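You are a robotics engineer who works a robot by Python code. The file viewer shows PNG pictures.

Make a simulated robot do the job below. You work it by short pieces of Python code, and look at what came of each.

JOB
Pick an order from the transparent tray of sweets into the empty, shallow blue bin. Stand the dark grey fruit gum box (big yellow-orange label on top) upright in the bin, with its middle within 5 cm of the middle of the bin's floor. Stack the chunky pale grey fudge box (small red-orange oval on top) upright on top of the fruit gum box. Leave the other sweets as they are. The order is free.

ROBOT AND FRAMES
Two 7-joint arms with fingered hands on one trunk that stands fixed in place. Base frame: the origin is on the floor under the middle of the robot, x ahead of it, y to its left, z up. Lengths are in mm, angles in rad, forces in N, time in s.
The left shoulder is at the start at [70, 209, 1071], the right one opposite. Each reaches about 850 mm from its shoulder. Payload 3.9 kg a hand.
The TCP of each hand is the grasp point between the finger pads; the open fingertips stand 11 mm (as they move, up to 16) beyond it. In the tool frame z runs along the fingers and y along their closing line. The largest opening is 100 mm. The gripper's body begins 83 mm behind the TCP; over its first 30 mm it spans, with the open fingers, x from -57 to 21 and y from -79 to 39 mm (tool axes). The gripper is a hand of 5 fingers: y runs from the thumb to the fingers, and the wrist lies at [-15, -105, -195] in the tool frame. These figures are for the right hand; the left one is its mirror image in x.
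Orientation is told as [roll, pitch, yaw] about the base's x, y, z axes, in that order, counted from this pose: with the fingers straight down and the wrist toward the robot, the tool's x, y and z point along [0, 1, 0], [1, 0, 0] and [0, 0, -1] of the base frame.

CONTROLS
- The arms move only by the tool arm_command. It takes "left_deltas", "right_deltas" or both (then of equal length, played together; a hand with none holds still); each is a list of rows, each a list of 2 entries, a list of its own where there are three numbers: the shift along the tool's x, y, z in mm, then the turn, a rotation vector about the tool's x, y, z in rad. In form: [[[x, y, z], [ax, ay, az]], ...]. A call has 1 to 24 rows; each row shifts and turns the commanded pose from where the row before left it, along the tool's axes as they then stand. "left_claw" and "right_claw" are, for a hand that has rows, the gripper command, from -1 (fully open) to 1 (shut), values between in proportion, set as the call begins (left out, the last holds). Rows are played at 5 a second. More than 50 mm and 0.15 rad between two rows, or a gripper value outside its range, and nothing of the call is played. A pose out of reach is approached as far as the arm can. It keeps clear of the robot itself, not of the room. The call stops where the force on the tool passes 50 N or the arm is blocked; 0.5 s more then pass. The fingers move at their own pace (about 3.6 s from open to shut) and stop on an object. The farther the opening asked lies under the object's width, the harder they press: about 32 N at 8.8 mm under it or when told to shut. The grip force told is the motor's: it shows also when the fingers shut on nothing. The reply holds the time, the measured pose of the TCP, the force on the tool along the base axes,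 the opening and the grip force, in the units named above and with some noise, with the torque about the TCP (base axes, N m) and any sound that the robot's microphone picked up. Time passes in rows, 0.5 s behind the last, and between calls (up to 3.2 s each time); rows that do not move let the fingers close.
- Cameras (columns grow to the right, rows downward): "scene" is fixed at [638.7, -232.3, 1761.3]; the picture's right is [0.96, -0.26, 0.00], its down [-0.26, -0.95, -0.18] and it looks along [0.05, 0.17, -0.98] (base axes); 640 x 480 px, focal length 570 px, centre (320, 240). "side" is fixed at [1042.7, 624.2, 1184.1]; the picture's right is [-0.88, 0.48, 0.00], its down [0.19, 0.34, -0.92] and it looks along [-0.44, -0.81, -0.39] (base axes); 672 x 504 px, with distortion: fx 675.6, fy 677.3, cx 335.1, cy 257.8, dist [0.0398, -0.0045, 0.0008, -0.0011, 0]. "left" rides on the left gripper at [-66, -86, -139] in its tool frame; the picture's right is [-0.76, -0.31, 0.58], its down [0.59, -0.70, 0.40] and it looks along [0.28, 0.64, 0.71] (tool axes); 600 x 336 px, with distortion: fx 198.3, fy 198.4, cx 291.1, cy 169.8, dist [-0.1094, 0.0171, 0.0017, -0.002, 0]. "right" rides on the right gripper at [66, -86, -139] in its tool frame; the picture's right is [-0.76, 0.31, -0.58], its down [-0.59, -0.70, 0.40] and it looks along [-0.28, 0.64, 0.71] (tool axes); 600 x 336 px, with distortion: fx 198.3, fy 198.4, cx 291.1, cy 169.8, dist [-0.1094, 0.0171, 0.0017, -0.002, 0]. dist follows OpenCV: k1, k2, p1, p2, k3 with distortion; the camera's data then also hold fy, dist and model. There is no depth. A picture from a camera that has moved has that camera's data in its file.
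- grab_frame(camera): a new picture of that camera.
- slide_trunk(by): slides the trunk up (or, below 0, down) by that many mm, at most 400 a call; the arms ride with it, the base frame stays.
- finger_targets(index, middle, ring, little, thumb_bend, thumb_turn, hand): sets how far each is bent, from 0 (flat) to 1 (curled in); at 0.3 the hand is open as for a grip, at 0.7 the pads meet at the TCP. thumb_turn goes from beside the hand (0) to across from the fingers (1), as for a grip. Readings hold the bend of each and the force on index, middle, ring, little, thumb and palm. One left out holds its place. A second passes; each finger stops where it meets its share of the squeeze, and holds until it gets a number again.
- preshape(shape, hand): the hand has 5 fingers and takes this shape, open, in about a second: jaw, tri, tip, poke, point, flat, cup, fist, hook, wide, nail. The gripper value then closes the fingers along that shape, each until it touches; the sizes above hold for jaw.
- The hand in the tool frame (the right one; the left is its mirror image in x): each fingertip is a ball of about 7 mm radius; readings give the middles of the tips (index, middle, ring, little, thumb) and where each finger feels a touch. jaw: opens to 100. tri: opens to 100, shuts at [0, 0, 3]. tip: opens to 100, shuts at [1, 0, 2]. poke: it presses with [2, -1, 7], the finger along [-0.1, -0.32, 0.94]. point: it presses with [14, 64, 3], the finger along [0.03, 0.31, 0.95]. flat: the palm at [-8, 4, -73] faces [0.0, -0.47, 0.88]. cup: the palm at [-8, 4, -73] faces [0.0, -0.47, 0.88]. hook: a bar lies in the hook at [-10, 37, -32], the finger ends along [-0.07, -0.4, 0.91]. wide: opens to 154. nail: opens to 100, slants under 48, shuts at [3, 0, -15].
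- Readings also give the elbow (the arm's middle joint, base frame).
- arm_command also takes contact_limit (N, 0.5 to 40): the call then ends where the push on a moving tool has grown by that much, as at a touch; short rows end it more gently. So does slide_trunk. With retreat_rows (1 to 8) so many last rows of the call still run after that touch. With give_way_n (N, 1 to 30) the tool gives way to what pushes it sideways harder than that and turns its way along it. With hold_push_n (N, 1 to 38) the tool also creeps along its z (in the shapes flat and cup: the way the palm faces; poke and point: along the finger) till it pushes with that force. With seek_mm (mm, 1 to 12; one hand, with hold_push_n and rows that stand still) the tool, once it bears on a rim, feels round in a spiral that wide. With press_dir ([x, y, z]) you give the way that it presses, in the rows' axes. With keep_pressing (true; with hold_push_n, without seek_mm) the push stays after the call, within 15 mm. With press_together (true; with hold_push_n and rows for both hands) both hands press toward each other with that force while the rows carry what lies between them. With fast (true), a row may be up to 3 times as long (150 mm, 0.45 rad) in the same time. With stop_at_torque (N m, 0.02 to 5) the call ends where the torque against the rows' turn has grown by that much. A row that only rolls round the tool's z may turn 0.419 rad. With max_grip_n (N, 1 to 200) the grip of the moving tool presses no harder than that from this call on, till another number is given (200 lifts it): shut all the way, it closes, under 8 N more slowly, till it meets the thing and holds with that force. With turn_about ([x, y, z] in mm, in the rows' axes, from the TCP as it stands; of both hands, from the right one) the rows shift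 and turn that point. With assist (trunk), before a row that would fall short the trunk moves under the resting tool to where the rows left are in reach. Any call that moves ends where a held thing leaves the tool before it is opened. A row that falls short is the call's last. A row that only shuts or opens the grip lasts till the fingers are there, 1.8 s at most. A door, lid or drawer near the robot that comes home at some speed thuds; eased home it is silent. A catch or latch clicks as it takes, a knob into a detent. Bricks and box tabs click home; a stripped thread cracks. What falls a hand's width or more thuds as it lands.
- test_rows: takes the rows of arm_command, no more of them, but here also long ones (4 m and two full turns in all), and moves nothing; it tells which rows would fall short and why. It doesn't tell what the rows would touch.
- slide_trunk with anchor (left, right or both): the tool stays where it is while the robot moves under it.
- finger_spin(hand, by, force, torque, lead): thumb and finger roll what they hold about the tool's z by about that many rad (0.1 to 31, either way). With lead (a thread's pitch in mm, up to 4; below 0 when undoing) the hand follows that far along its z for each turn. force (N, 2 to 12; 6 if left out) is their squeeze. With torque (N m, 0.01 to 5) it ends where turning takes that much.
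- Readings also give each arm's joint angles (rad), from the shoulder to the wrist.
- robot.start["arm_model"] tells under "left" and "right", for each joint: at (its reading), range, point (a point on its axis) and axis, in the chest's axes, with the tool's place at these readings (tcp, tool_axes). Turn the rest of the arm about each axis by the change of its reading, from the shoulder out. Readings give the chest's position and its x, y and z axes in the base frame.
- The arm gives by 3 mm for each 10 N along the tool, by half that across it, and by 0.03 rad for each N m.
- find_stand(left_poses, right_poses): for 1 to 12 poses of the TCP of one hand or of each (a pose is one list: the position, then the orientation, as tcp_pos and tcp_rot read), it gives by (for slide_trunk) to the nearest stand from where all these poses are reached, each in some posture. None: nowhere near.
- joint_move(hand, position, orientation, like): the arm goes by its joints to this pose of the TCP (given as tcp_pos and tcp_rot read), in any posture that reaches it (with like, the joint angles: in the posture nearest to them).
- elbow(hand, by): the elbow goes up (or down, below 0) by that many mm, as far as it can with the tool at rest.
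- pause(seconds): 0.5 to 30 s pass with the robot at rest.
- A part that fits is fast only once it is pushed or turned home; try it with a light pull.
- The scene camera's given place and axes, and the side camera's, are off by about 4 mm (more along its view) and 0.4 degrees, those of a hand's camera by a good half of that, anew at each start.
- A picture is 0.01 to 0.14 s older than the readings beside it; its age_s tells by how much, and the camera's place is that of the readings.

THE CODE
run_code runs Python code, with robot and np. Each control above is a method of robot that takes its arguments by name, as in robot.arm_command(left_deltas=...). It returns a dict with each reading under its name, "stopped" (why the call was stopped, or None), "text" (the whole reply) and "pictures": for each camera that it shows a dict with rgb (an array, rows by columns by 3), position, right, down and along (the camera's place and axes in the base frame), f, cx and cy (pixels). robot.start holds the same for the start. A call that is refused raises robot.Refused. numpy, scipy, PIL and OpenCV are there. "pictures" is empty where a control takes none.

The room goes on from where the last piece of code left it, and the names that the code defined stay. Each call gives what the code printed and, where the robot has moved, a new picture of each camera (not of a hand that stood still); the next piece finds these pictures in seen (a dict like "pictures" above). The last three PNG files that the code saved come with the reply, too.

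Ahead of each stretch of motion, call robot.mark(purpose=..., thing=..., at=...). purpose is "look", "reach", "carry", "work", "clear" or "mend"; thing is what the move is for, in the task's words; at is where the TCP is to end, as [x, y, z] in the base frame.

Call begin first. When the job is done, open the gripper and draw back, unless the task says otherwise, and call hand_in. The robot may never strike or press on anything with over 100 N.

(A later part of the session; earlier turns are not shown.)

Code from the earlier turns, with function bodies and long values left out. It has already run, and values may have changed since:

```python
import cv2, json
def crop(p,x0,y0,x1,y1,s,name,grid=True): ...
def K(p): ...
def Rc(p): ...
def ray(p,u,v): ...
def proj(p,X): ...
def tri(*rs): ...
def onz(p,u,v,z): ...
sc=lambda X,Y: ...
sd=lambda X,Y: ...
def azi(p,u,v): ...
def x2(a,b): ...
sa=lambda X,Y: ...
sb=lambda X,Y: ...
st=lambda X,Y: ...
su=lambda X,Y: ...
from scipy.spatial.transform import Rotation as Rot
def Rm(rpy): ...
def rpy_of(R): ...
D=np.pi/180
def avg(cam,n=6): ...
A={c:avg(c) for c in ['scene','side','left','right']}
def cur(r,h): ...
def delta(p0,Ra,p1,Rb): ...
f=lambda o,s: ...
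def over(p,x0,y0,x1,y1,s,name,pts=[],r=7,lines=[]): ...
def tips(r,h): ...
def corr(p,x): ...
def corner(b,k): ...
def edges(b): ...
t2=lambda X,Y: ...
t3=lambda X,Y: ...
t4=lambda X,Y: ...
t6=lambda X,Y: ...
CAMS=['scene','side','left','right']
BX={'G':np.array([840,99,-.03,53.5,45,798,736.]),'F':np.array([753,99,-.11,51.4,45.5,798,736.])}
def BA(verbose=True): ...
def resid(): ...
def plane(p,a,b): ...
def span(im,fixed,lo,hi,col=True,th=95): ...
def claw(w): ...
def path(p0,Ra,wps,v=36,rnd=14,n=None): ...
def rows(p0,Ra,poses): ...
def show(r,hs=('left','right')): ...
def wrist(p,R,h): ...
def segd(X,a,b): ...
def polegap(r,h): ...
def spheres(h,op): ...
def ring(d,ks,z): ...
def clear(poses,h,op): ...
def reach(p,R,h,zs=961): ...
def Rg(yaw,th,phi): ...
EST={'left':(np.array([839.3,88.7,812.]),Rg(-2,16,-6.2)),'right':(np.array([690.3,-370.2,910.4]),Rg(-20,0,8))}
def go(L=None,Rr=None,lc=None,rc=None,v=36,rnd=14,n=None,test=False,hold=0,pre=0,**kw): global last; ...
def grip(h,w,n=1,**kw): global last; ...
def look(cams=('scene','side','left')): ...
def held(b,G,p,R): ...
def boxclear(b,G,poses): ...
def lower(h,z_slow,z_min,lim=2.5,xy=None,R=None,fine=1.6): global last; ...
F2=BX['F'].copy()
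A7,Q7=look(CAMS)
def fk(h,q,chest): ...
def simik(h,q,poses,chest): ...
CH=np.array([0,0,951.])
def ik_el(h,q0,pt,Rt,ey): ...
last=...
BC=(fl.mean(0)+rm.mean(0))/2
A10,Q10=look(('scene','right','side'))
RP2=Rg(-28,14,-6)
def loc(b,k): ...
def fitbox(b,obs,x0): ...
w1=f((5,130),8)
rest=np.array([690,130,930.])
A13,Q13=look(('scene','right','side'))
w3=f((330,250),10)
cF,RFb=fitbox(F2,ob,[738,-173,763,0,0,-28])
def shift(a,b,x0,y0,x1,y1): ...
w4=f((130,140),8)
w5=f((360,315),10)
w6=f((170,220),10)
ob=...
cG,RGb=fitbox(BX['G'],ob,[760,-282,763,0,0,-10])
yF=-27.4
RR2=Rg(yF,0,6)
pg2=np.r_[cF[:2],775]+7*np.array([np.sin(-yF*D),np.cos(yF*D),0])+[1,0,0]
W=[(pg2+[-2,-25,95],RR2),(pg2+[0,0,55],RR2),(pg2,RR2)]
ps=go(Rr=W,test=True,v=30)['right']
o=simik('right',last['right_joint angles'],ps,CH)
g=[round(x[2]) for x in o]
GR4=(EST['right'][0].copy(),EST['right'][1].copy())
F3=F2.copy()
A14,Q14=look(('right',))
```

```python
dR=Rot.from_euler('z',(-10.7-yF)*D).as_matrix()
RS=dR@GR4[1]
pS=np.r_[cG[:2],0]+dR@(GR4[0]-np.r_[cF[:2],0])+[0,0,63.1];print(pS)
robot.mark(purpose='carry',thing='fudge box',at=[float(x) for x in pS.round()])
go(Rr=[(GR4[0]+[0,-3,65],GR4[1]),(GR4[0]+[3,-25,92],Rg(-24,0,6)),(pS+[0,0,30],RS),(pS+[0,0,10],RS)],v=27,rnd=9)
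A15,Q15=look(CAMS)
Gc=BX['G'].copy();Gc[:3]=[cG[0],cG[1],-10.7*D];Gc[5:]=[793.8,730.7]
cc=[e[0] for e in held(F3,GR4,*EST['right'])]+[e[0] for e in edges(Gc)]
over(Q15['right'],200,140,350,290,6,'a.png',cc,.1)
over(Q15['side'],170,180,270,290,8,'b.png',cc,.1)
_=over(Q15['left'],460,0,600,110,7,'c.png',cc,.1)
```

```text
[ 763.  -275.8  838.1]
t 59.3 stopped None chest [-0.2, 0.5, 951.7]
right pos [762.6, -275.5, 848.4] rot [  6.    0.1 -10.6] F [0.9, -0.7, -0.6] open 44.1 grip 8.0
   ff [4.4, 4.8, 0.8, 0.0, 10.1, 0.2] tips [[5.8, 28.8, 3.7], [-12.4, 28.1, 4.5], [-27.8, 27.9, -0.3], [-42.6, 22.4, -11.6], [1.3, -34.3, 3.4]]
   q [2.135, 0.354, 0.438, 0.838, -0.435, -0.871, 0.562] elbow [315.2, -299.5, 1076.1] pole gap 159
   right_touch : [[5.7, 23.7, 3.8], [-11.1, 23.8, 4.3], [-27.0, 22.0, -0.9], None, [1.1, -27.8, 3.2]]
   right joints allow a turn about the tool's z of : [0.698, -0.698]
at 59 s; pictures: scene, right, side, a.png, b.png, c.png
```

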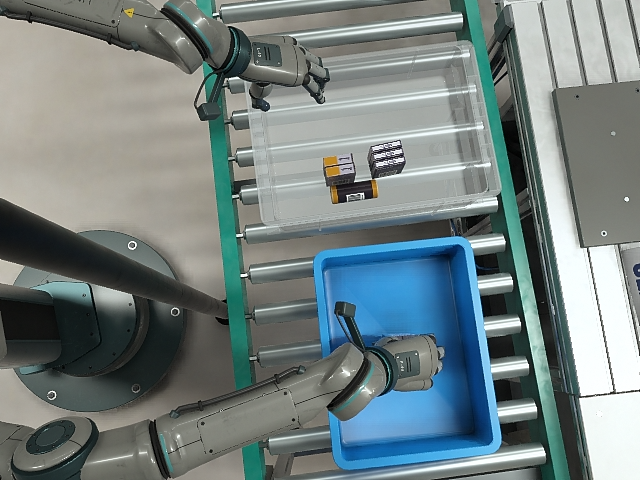

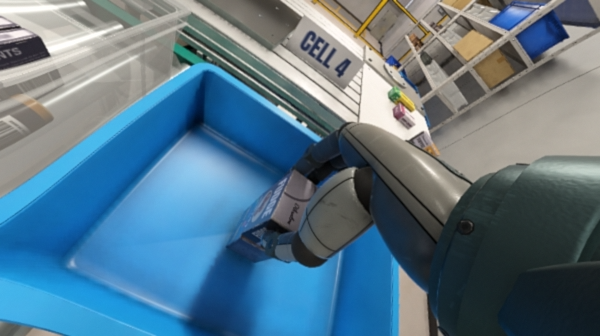

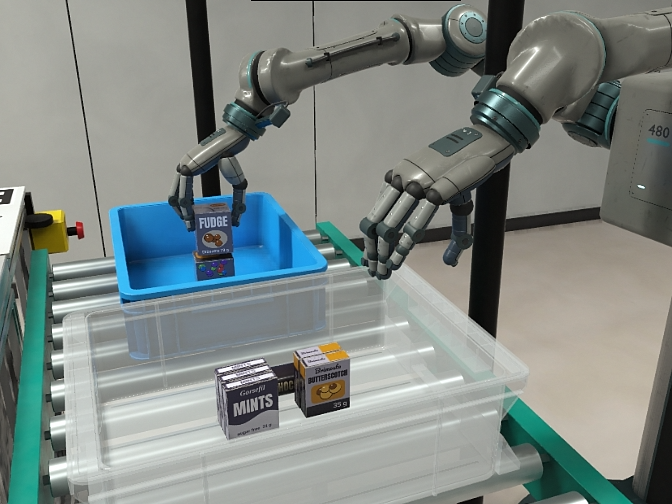

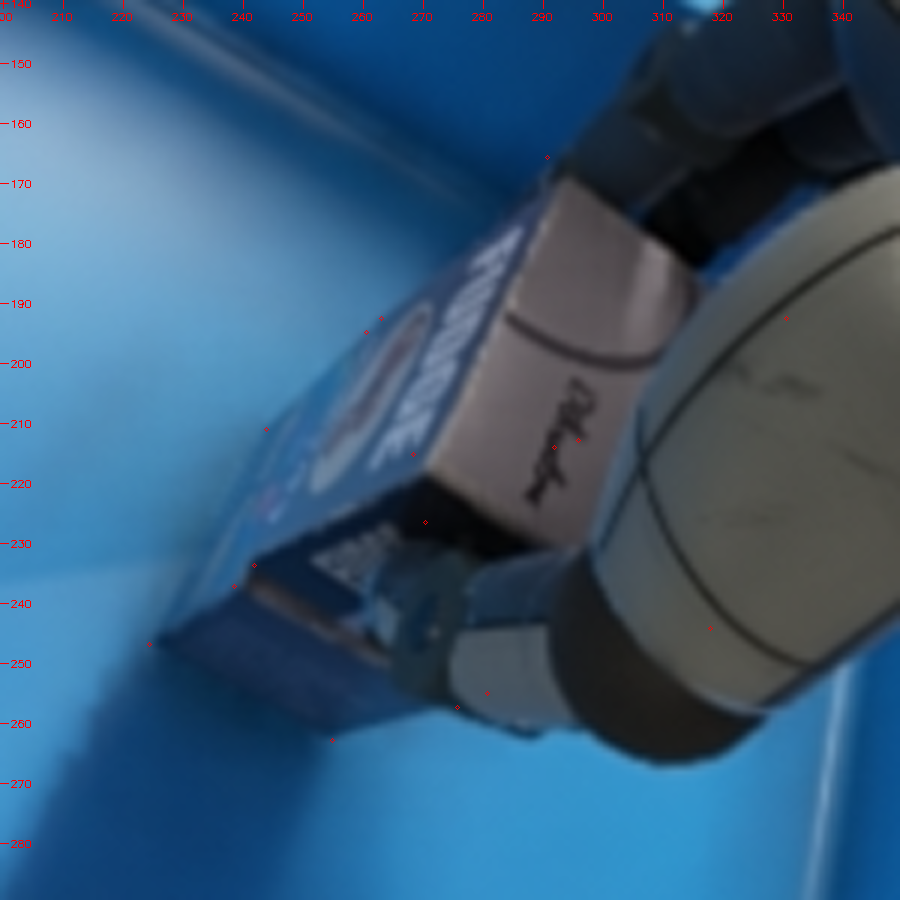

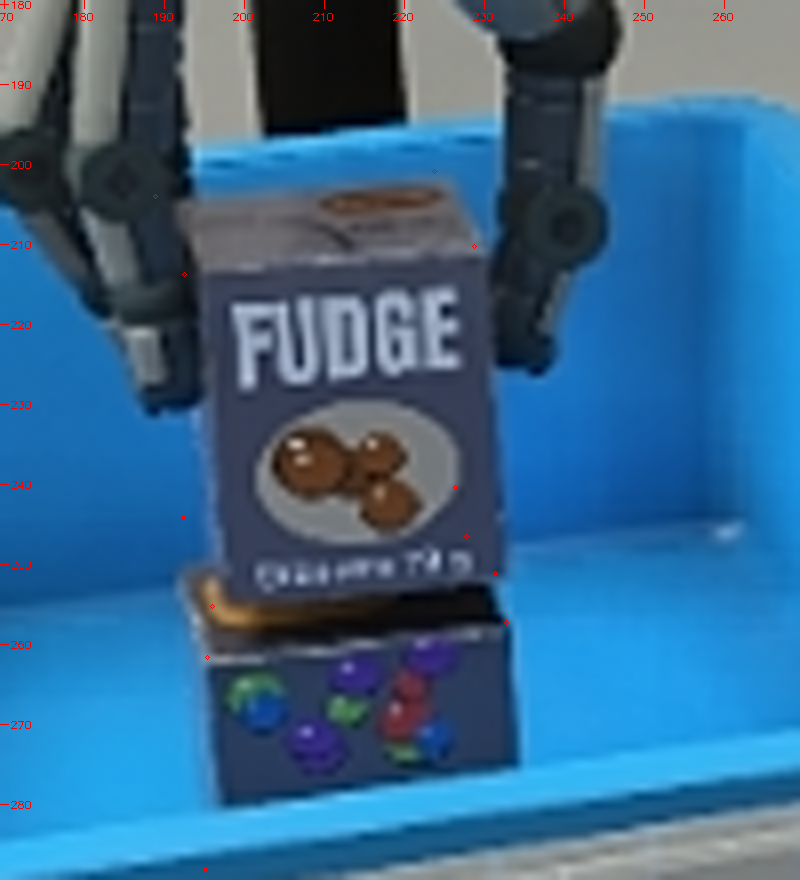

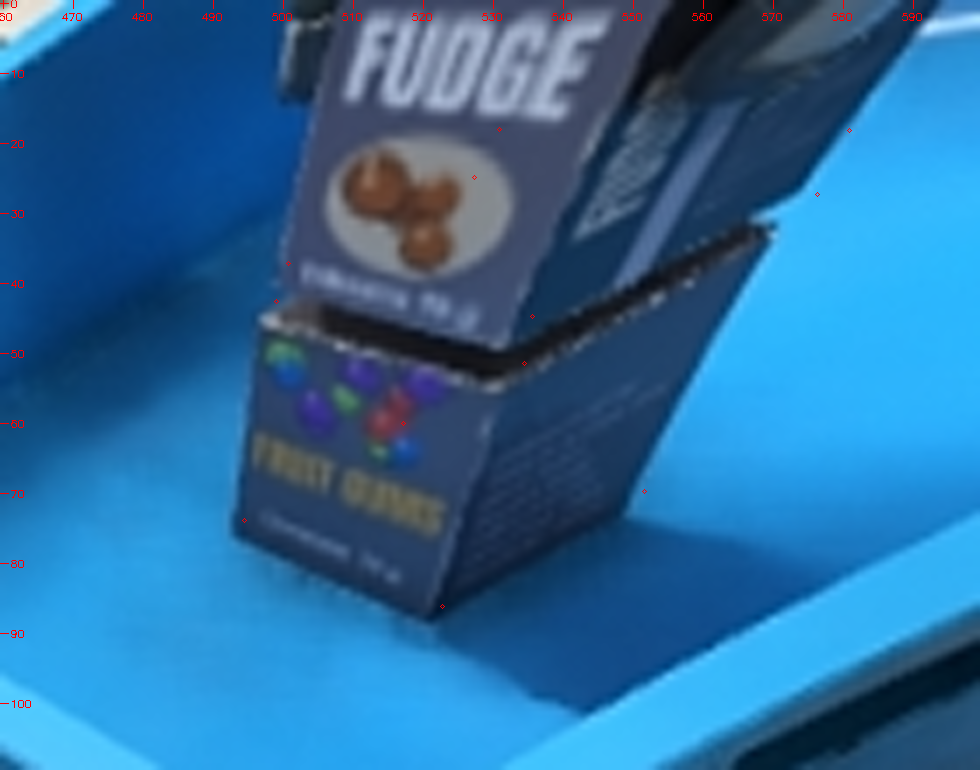

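```python
lower('right',844,833,xy=pS[:2]+[1.5,-.3],fine=1.4)
assert last['stopped'] and 835<last['right_tcp_pos'][2]<843
end=np.array([670,-345,950.])
robot.mark(purpose='clear',thing='fudge box',at=end.tolist())
grip('right',76)
assert max(last['right_finger forces'])<1
p=EST['right'][0]
go(Rr=[(np.r_[p[:2],915],RS),(end,Rg(-10,0,3))],v=32,rc=100)
A16,Q16=look(CAMS)
crop(Q16['side'],170,180,270,290,8,'a.png')
crop(Q16['scene'],360,315,440,395,10,'b.png')
_=crop(Q16['left'],460,0,600,110,7,'c.png')
print('bin',shift(A['scene'],A16['scene'],430,240,470,275),'sweets',shift(A['scene'],A16['scene'],320,165,410,210))
```

```text
t 61.1 stopped stopped in row 7 (right hand): the force on the tool changed by as much as was asked; the commanded pose now lies on the row's line, as far along as the tool got chest [-0.3, 0.6, 951.6]
right pos [764.3, -274.8, 840.0] rot [  5.9   0.1 -10.6] F [0.0, -0.6, -0.2] open 44.6 grip 9.5
   ff [4.4, 5.3, 1.0, 0.1, 10.5, 0.0] tips [[5.8, 28.8, 3.7], [-11.2, 28.2, 3.6], [-27.8, 27.9, -0.3], [-42.6, 22.4, -11.6], [0.4, -32.8, 3.0]]
   q [2.119, 0.349, 0.435, 0.834, -0.435, -0.857, 0.559] elbow [316.5, -296.2, 1075.1] pole gap 156
   right_touch : [[6.4, 24.1, 4.4], [-10.6, 22.5, 4.0], [-26.3, 23.1, 0.0], None, [1.1, -28.1, 2.8]]
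   right joints allow a turn about the tool's z of : [0.698, -0.524]
   stopped in row 7 (right hand) : the force on the tool changed by as much as was asked; the commanded pose now lies on the row's line, as far along as the tool got
t 62.3 stopped None chest [-0.2, 0.6, 951.7]
right pos [764.5, -274.7, 839.7] rot [  6.    0.1 -10.6] F [-0.2, -1.0, 0.8] open 73.1 grip 0.1
   ff [0.0, 0.0, 0.0, 0.0, 0.1, 0.0] tips [[6.4, 44.6, 2.7], [-10.6, 46.1, 3.5], [-27.8, 45.9, 0.8], [-42.9, 44.2, -16.0], [-0.7, -45.9, 3.6]]
   q [2.119, 0.351, 0.435, 0.834, -0.435, -0.855, 0.559] elbow [316.5, -296.2, 1075.1] pole gap 157
   left_mean force : [-0.11, 0.03, 0.29]
   right_mean force : [0.35, -0.09, 0.11]
   right joints allow a turn about the tool's z of : [0.698, -0.524]
t 64.6 stopped None chest [-0.3, 0.5, 952.0]
right pos [669.4, -345.0, 948.8] rot [ 3.1  0.  -9.8] F [-0.9, 0.1, -0.2] open 99.4 grip 0.1
   ff [0.1, 0.0, 0.1, 0.0, 0.0, 0.0] tips [[6.7, 54.5, 0.7], [-10.6, 56.5, 4.1], [-27.4, 57.7, 0.0], [-42.5, 53.8, -20.8], [0.3, -57.9, 2.6]]
   q [2.594, 0.564, 0.312, 1.222, -0.504, -0.99, 0.565] elbow [223.0, -356.9, 1150.2] pole gap 216
   right joints allow a turn about the tool's z of : [1.396, -1.047]
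bin [0.23000000417232513, 1.7899999618530273] sweets [0.009999999776482582, 0.009999999776482582]
at 65 s; pictures: scene, right, side, a.png, b.png, c.png
```

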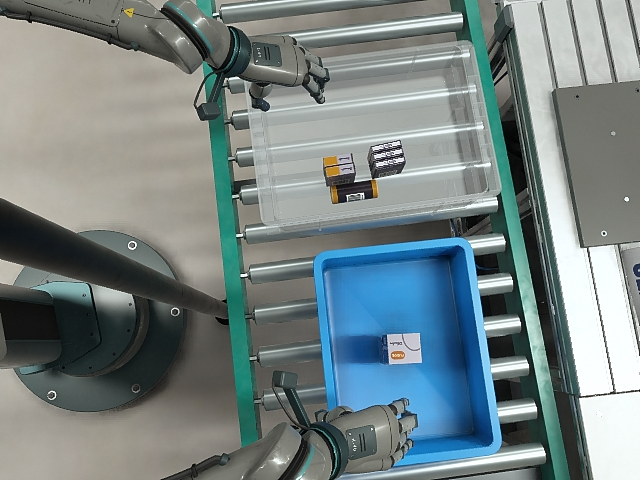

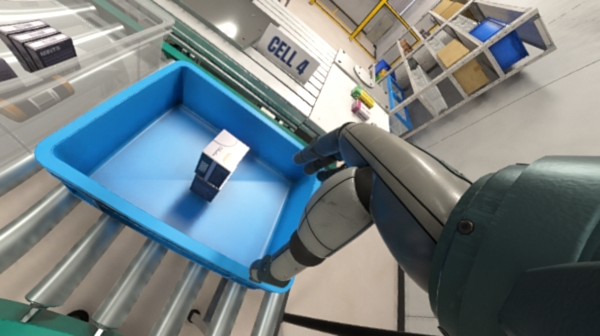

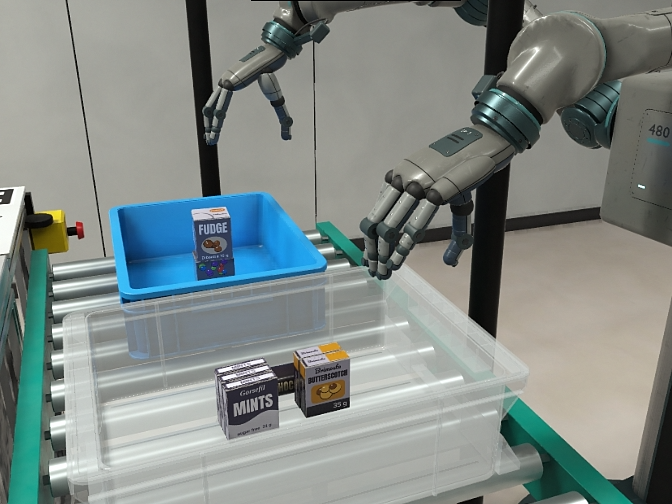

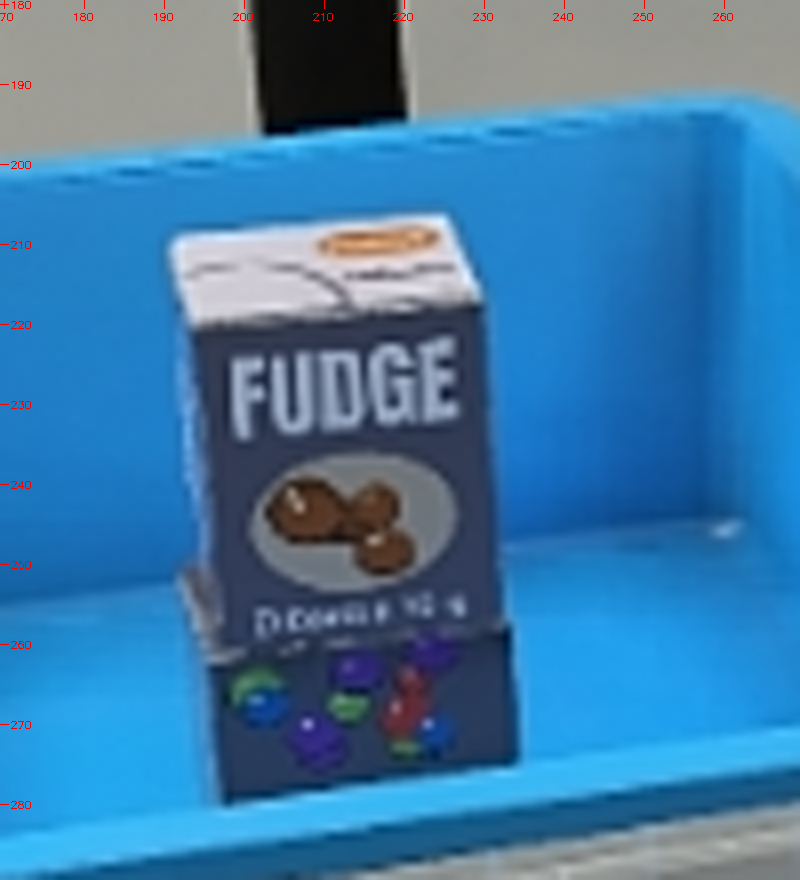

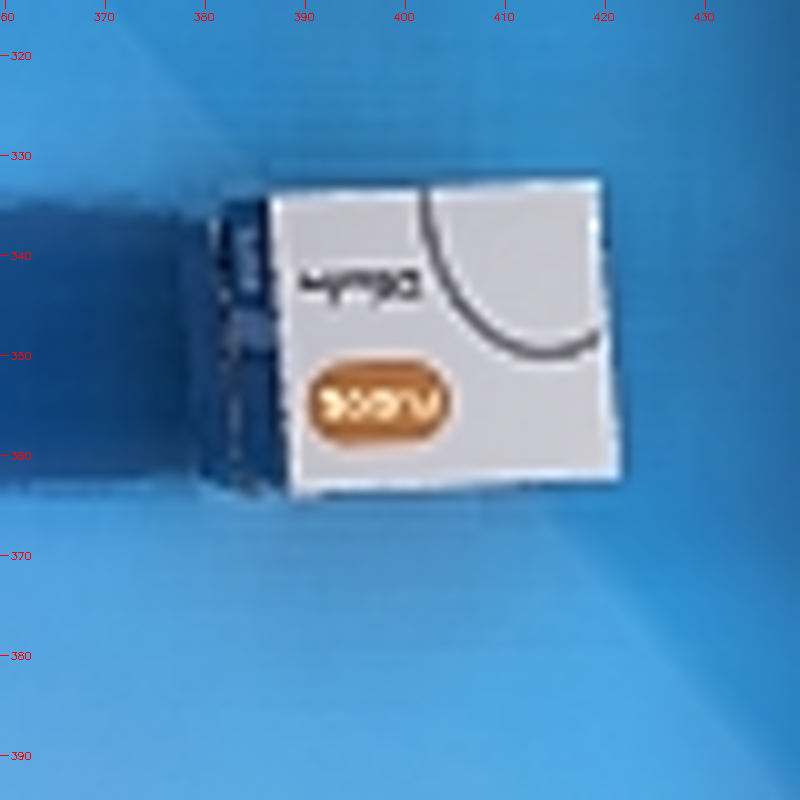

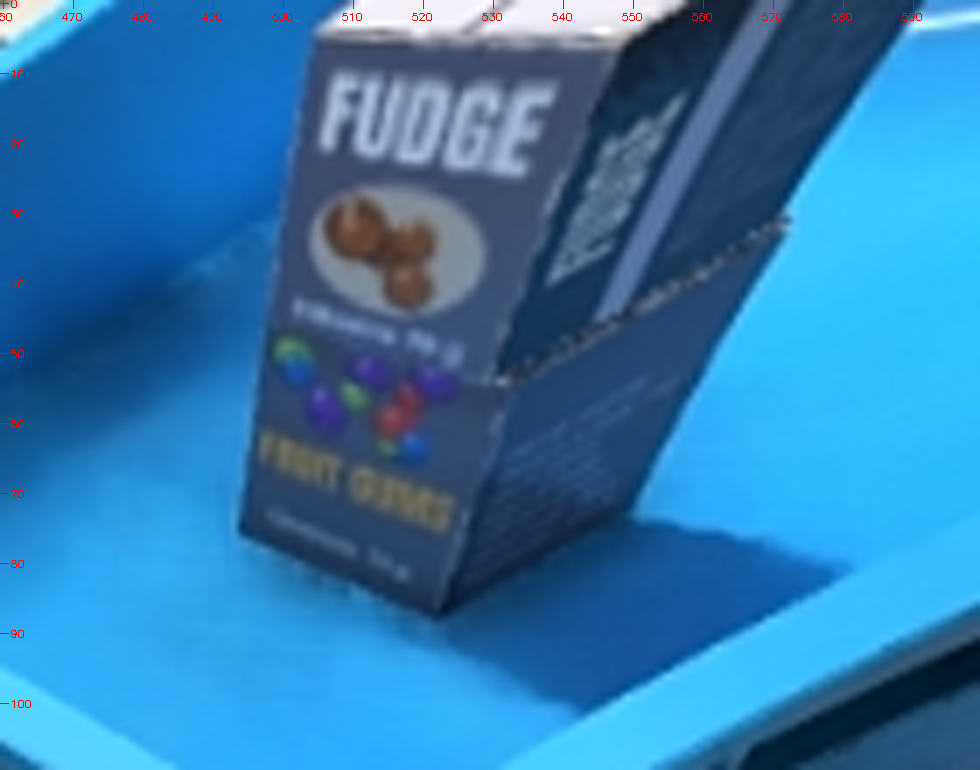

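```python
last=robot.pause(seconds=2)
A17,Q17=look(('scene','side'))
print('bin drift px',shift(A16['scene'],A17['scene'],430,240,470,275),'stack drift px',shift(A16['scene'],A17['scene'],378,328,428,368),'tray px',shift(A['scene'],A17['scene'],470,170,505,205))
binc=BC[:2]+(onz(Q17['scene'],450.23,259.8,800)-onz(Q17['scene'],450,258,800))[:2]
top=np.mean([onz(Q17['scene'],*w5(*a),857.3) for a in [(270,193),(602,179),(623,481),(290,495)]],0)
print('bin middle',binc,'stack middle',top[:2],'off mm',np.linalg.norm(top[:2]-binc).round(1))
```

```text
bin drift px [0.0, -0.0] stack drift px [-0.0, 0.0] tray px [-0.009999999776482582, -0.009999999776482582]
bin middle [ 762.1 -285. ] stack middle [ 758.3 -280.9] off mm 5.6
at 67 s; pictures: scene, side
```

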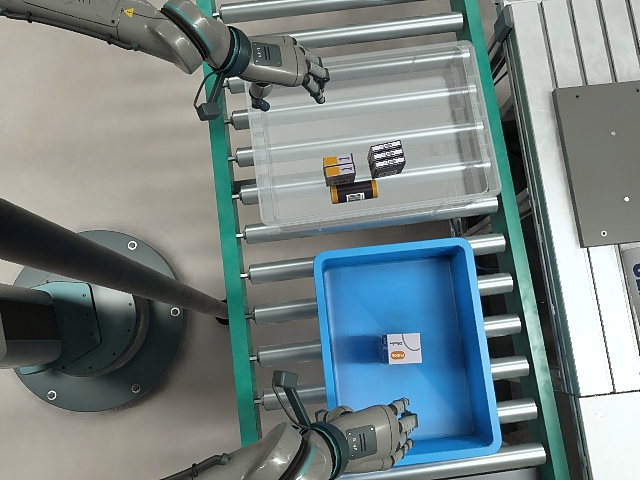

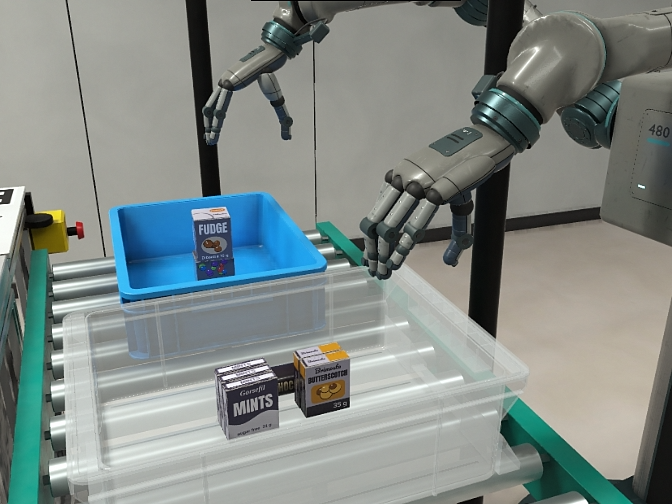

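Request:
hand_in()

```text
Handed in.
```

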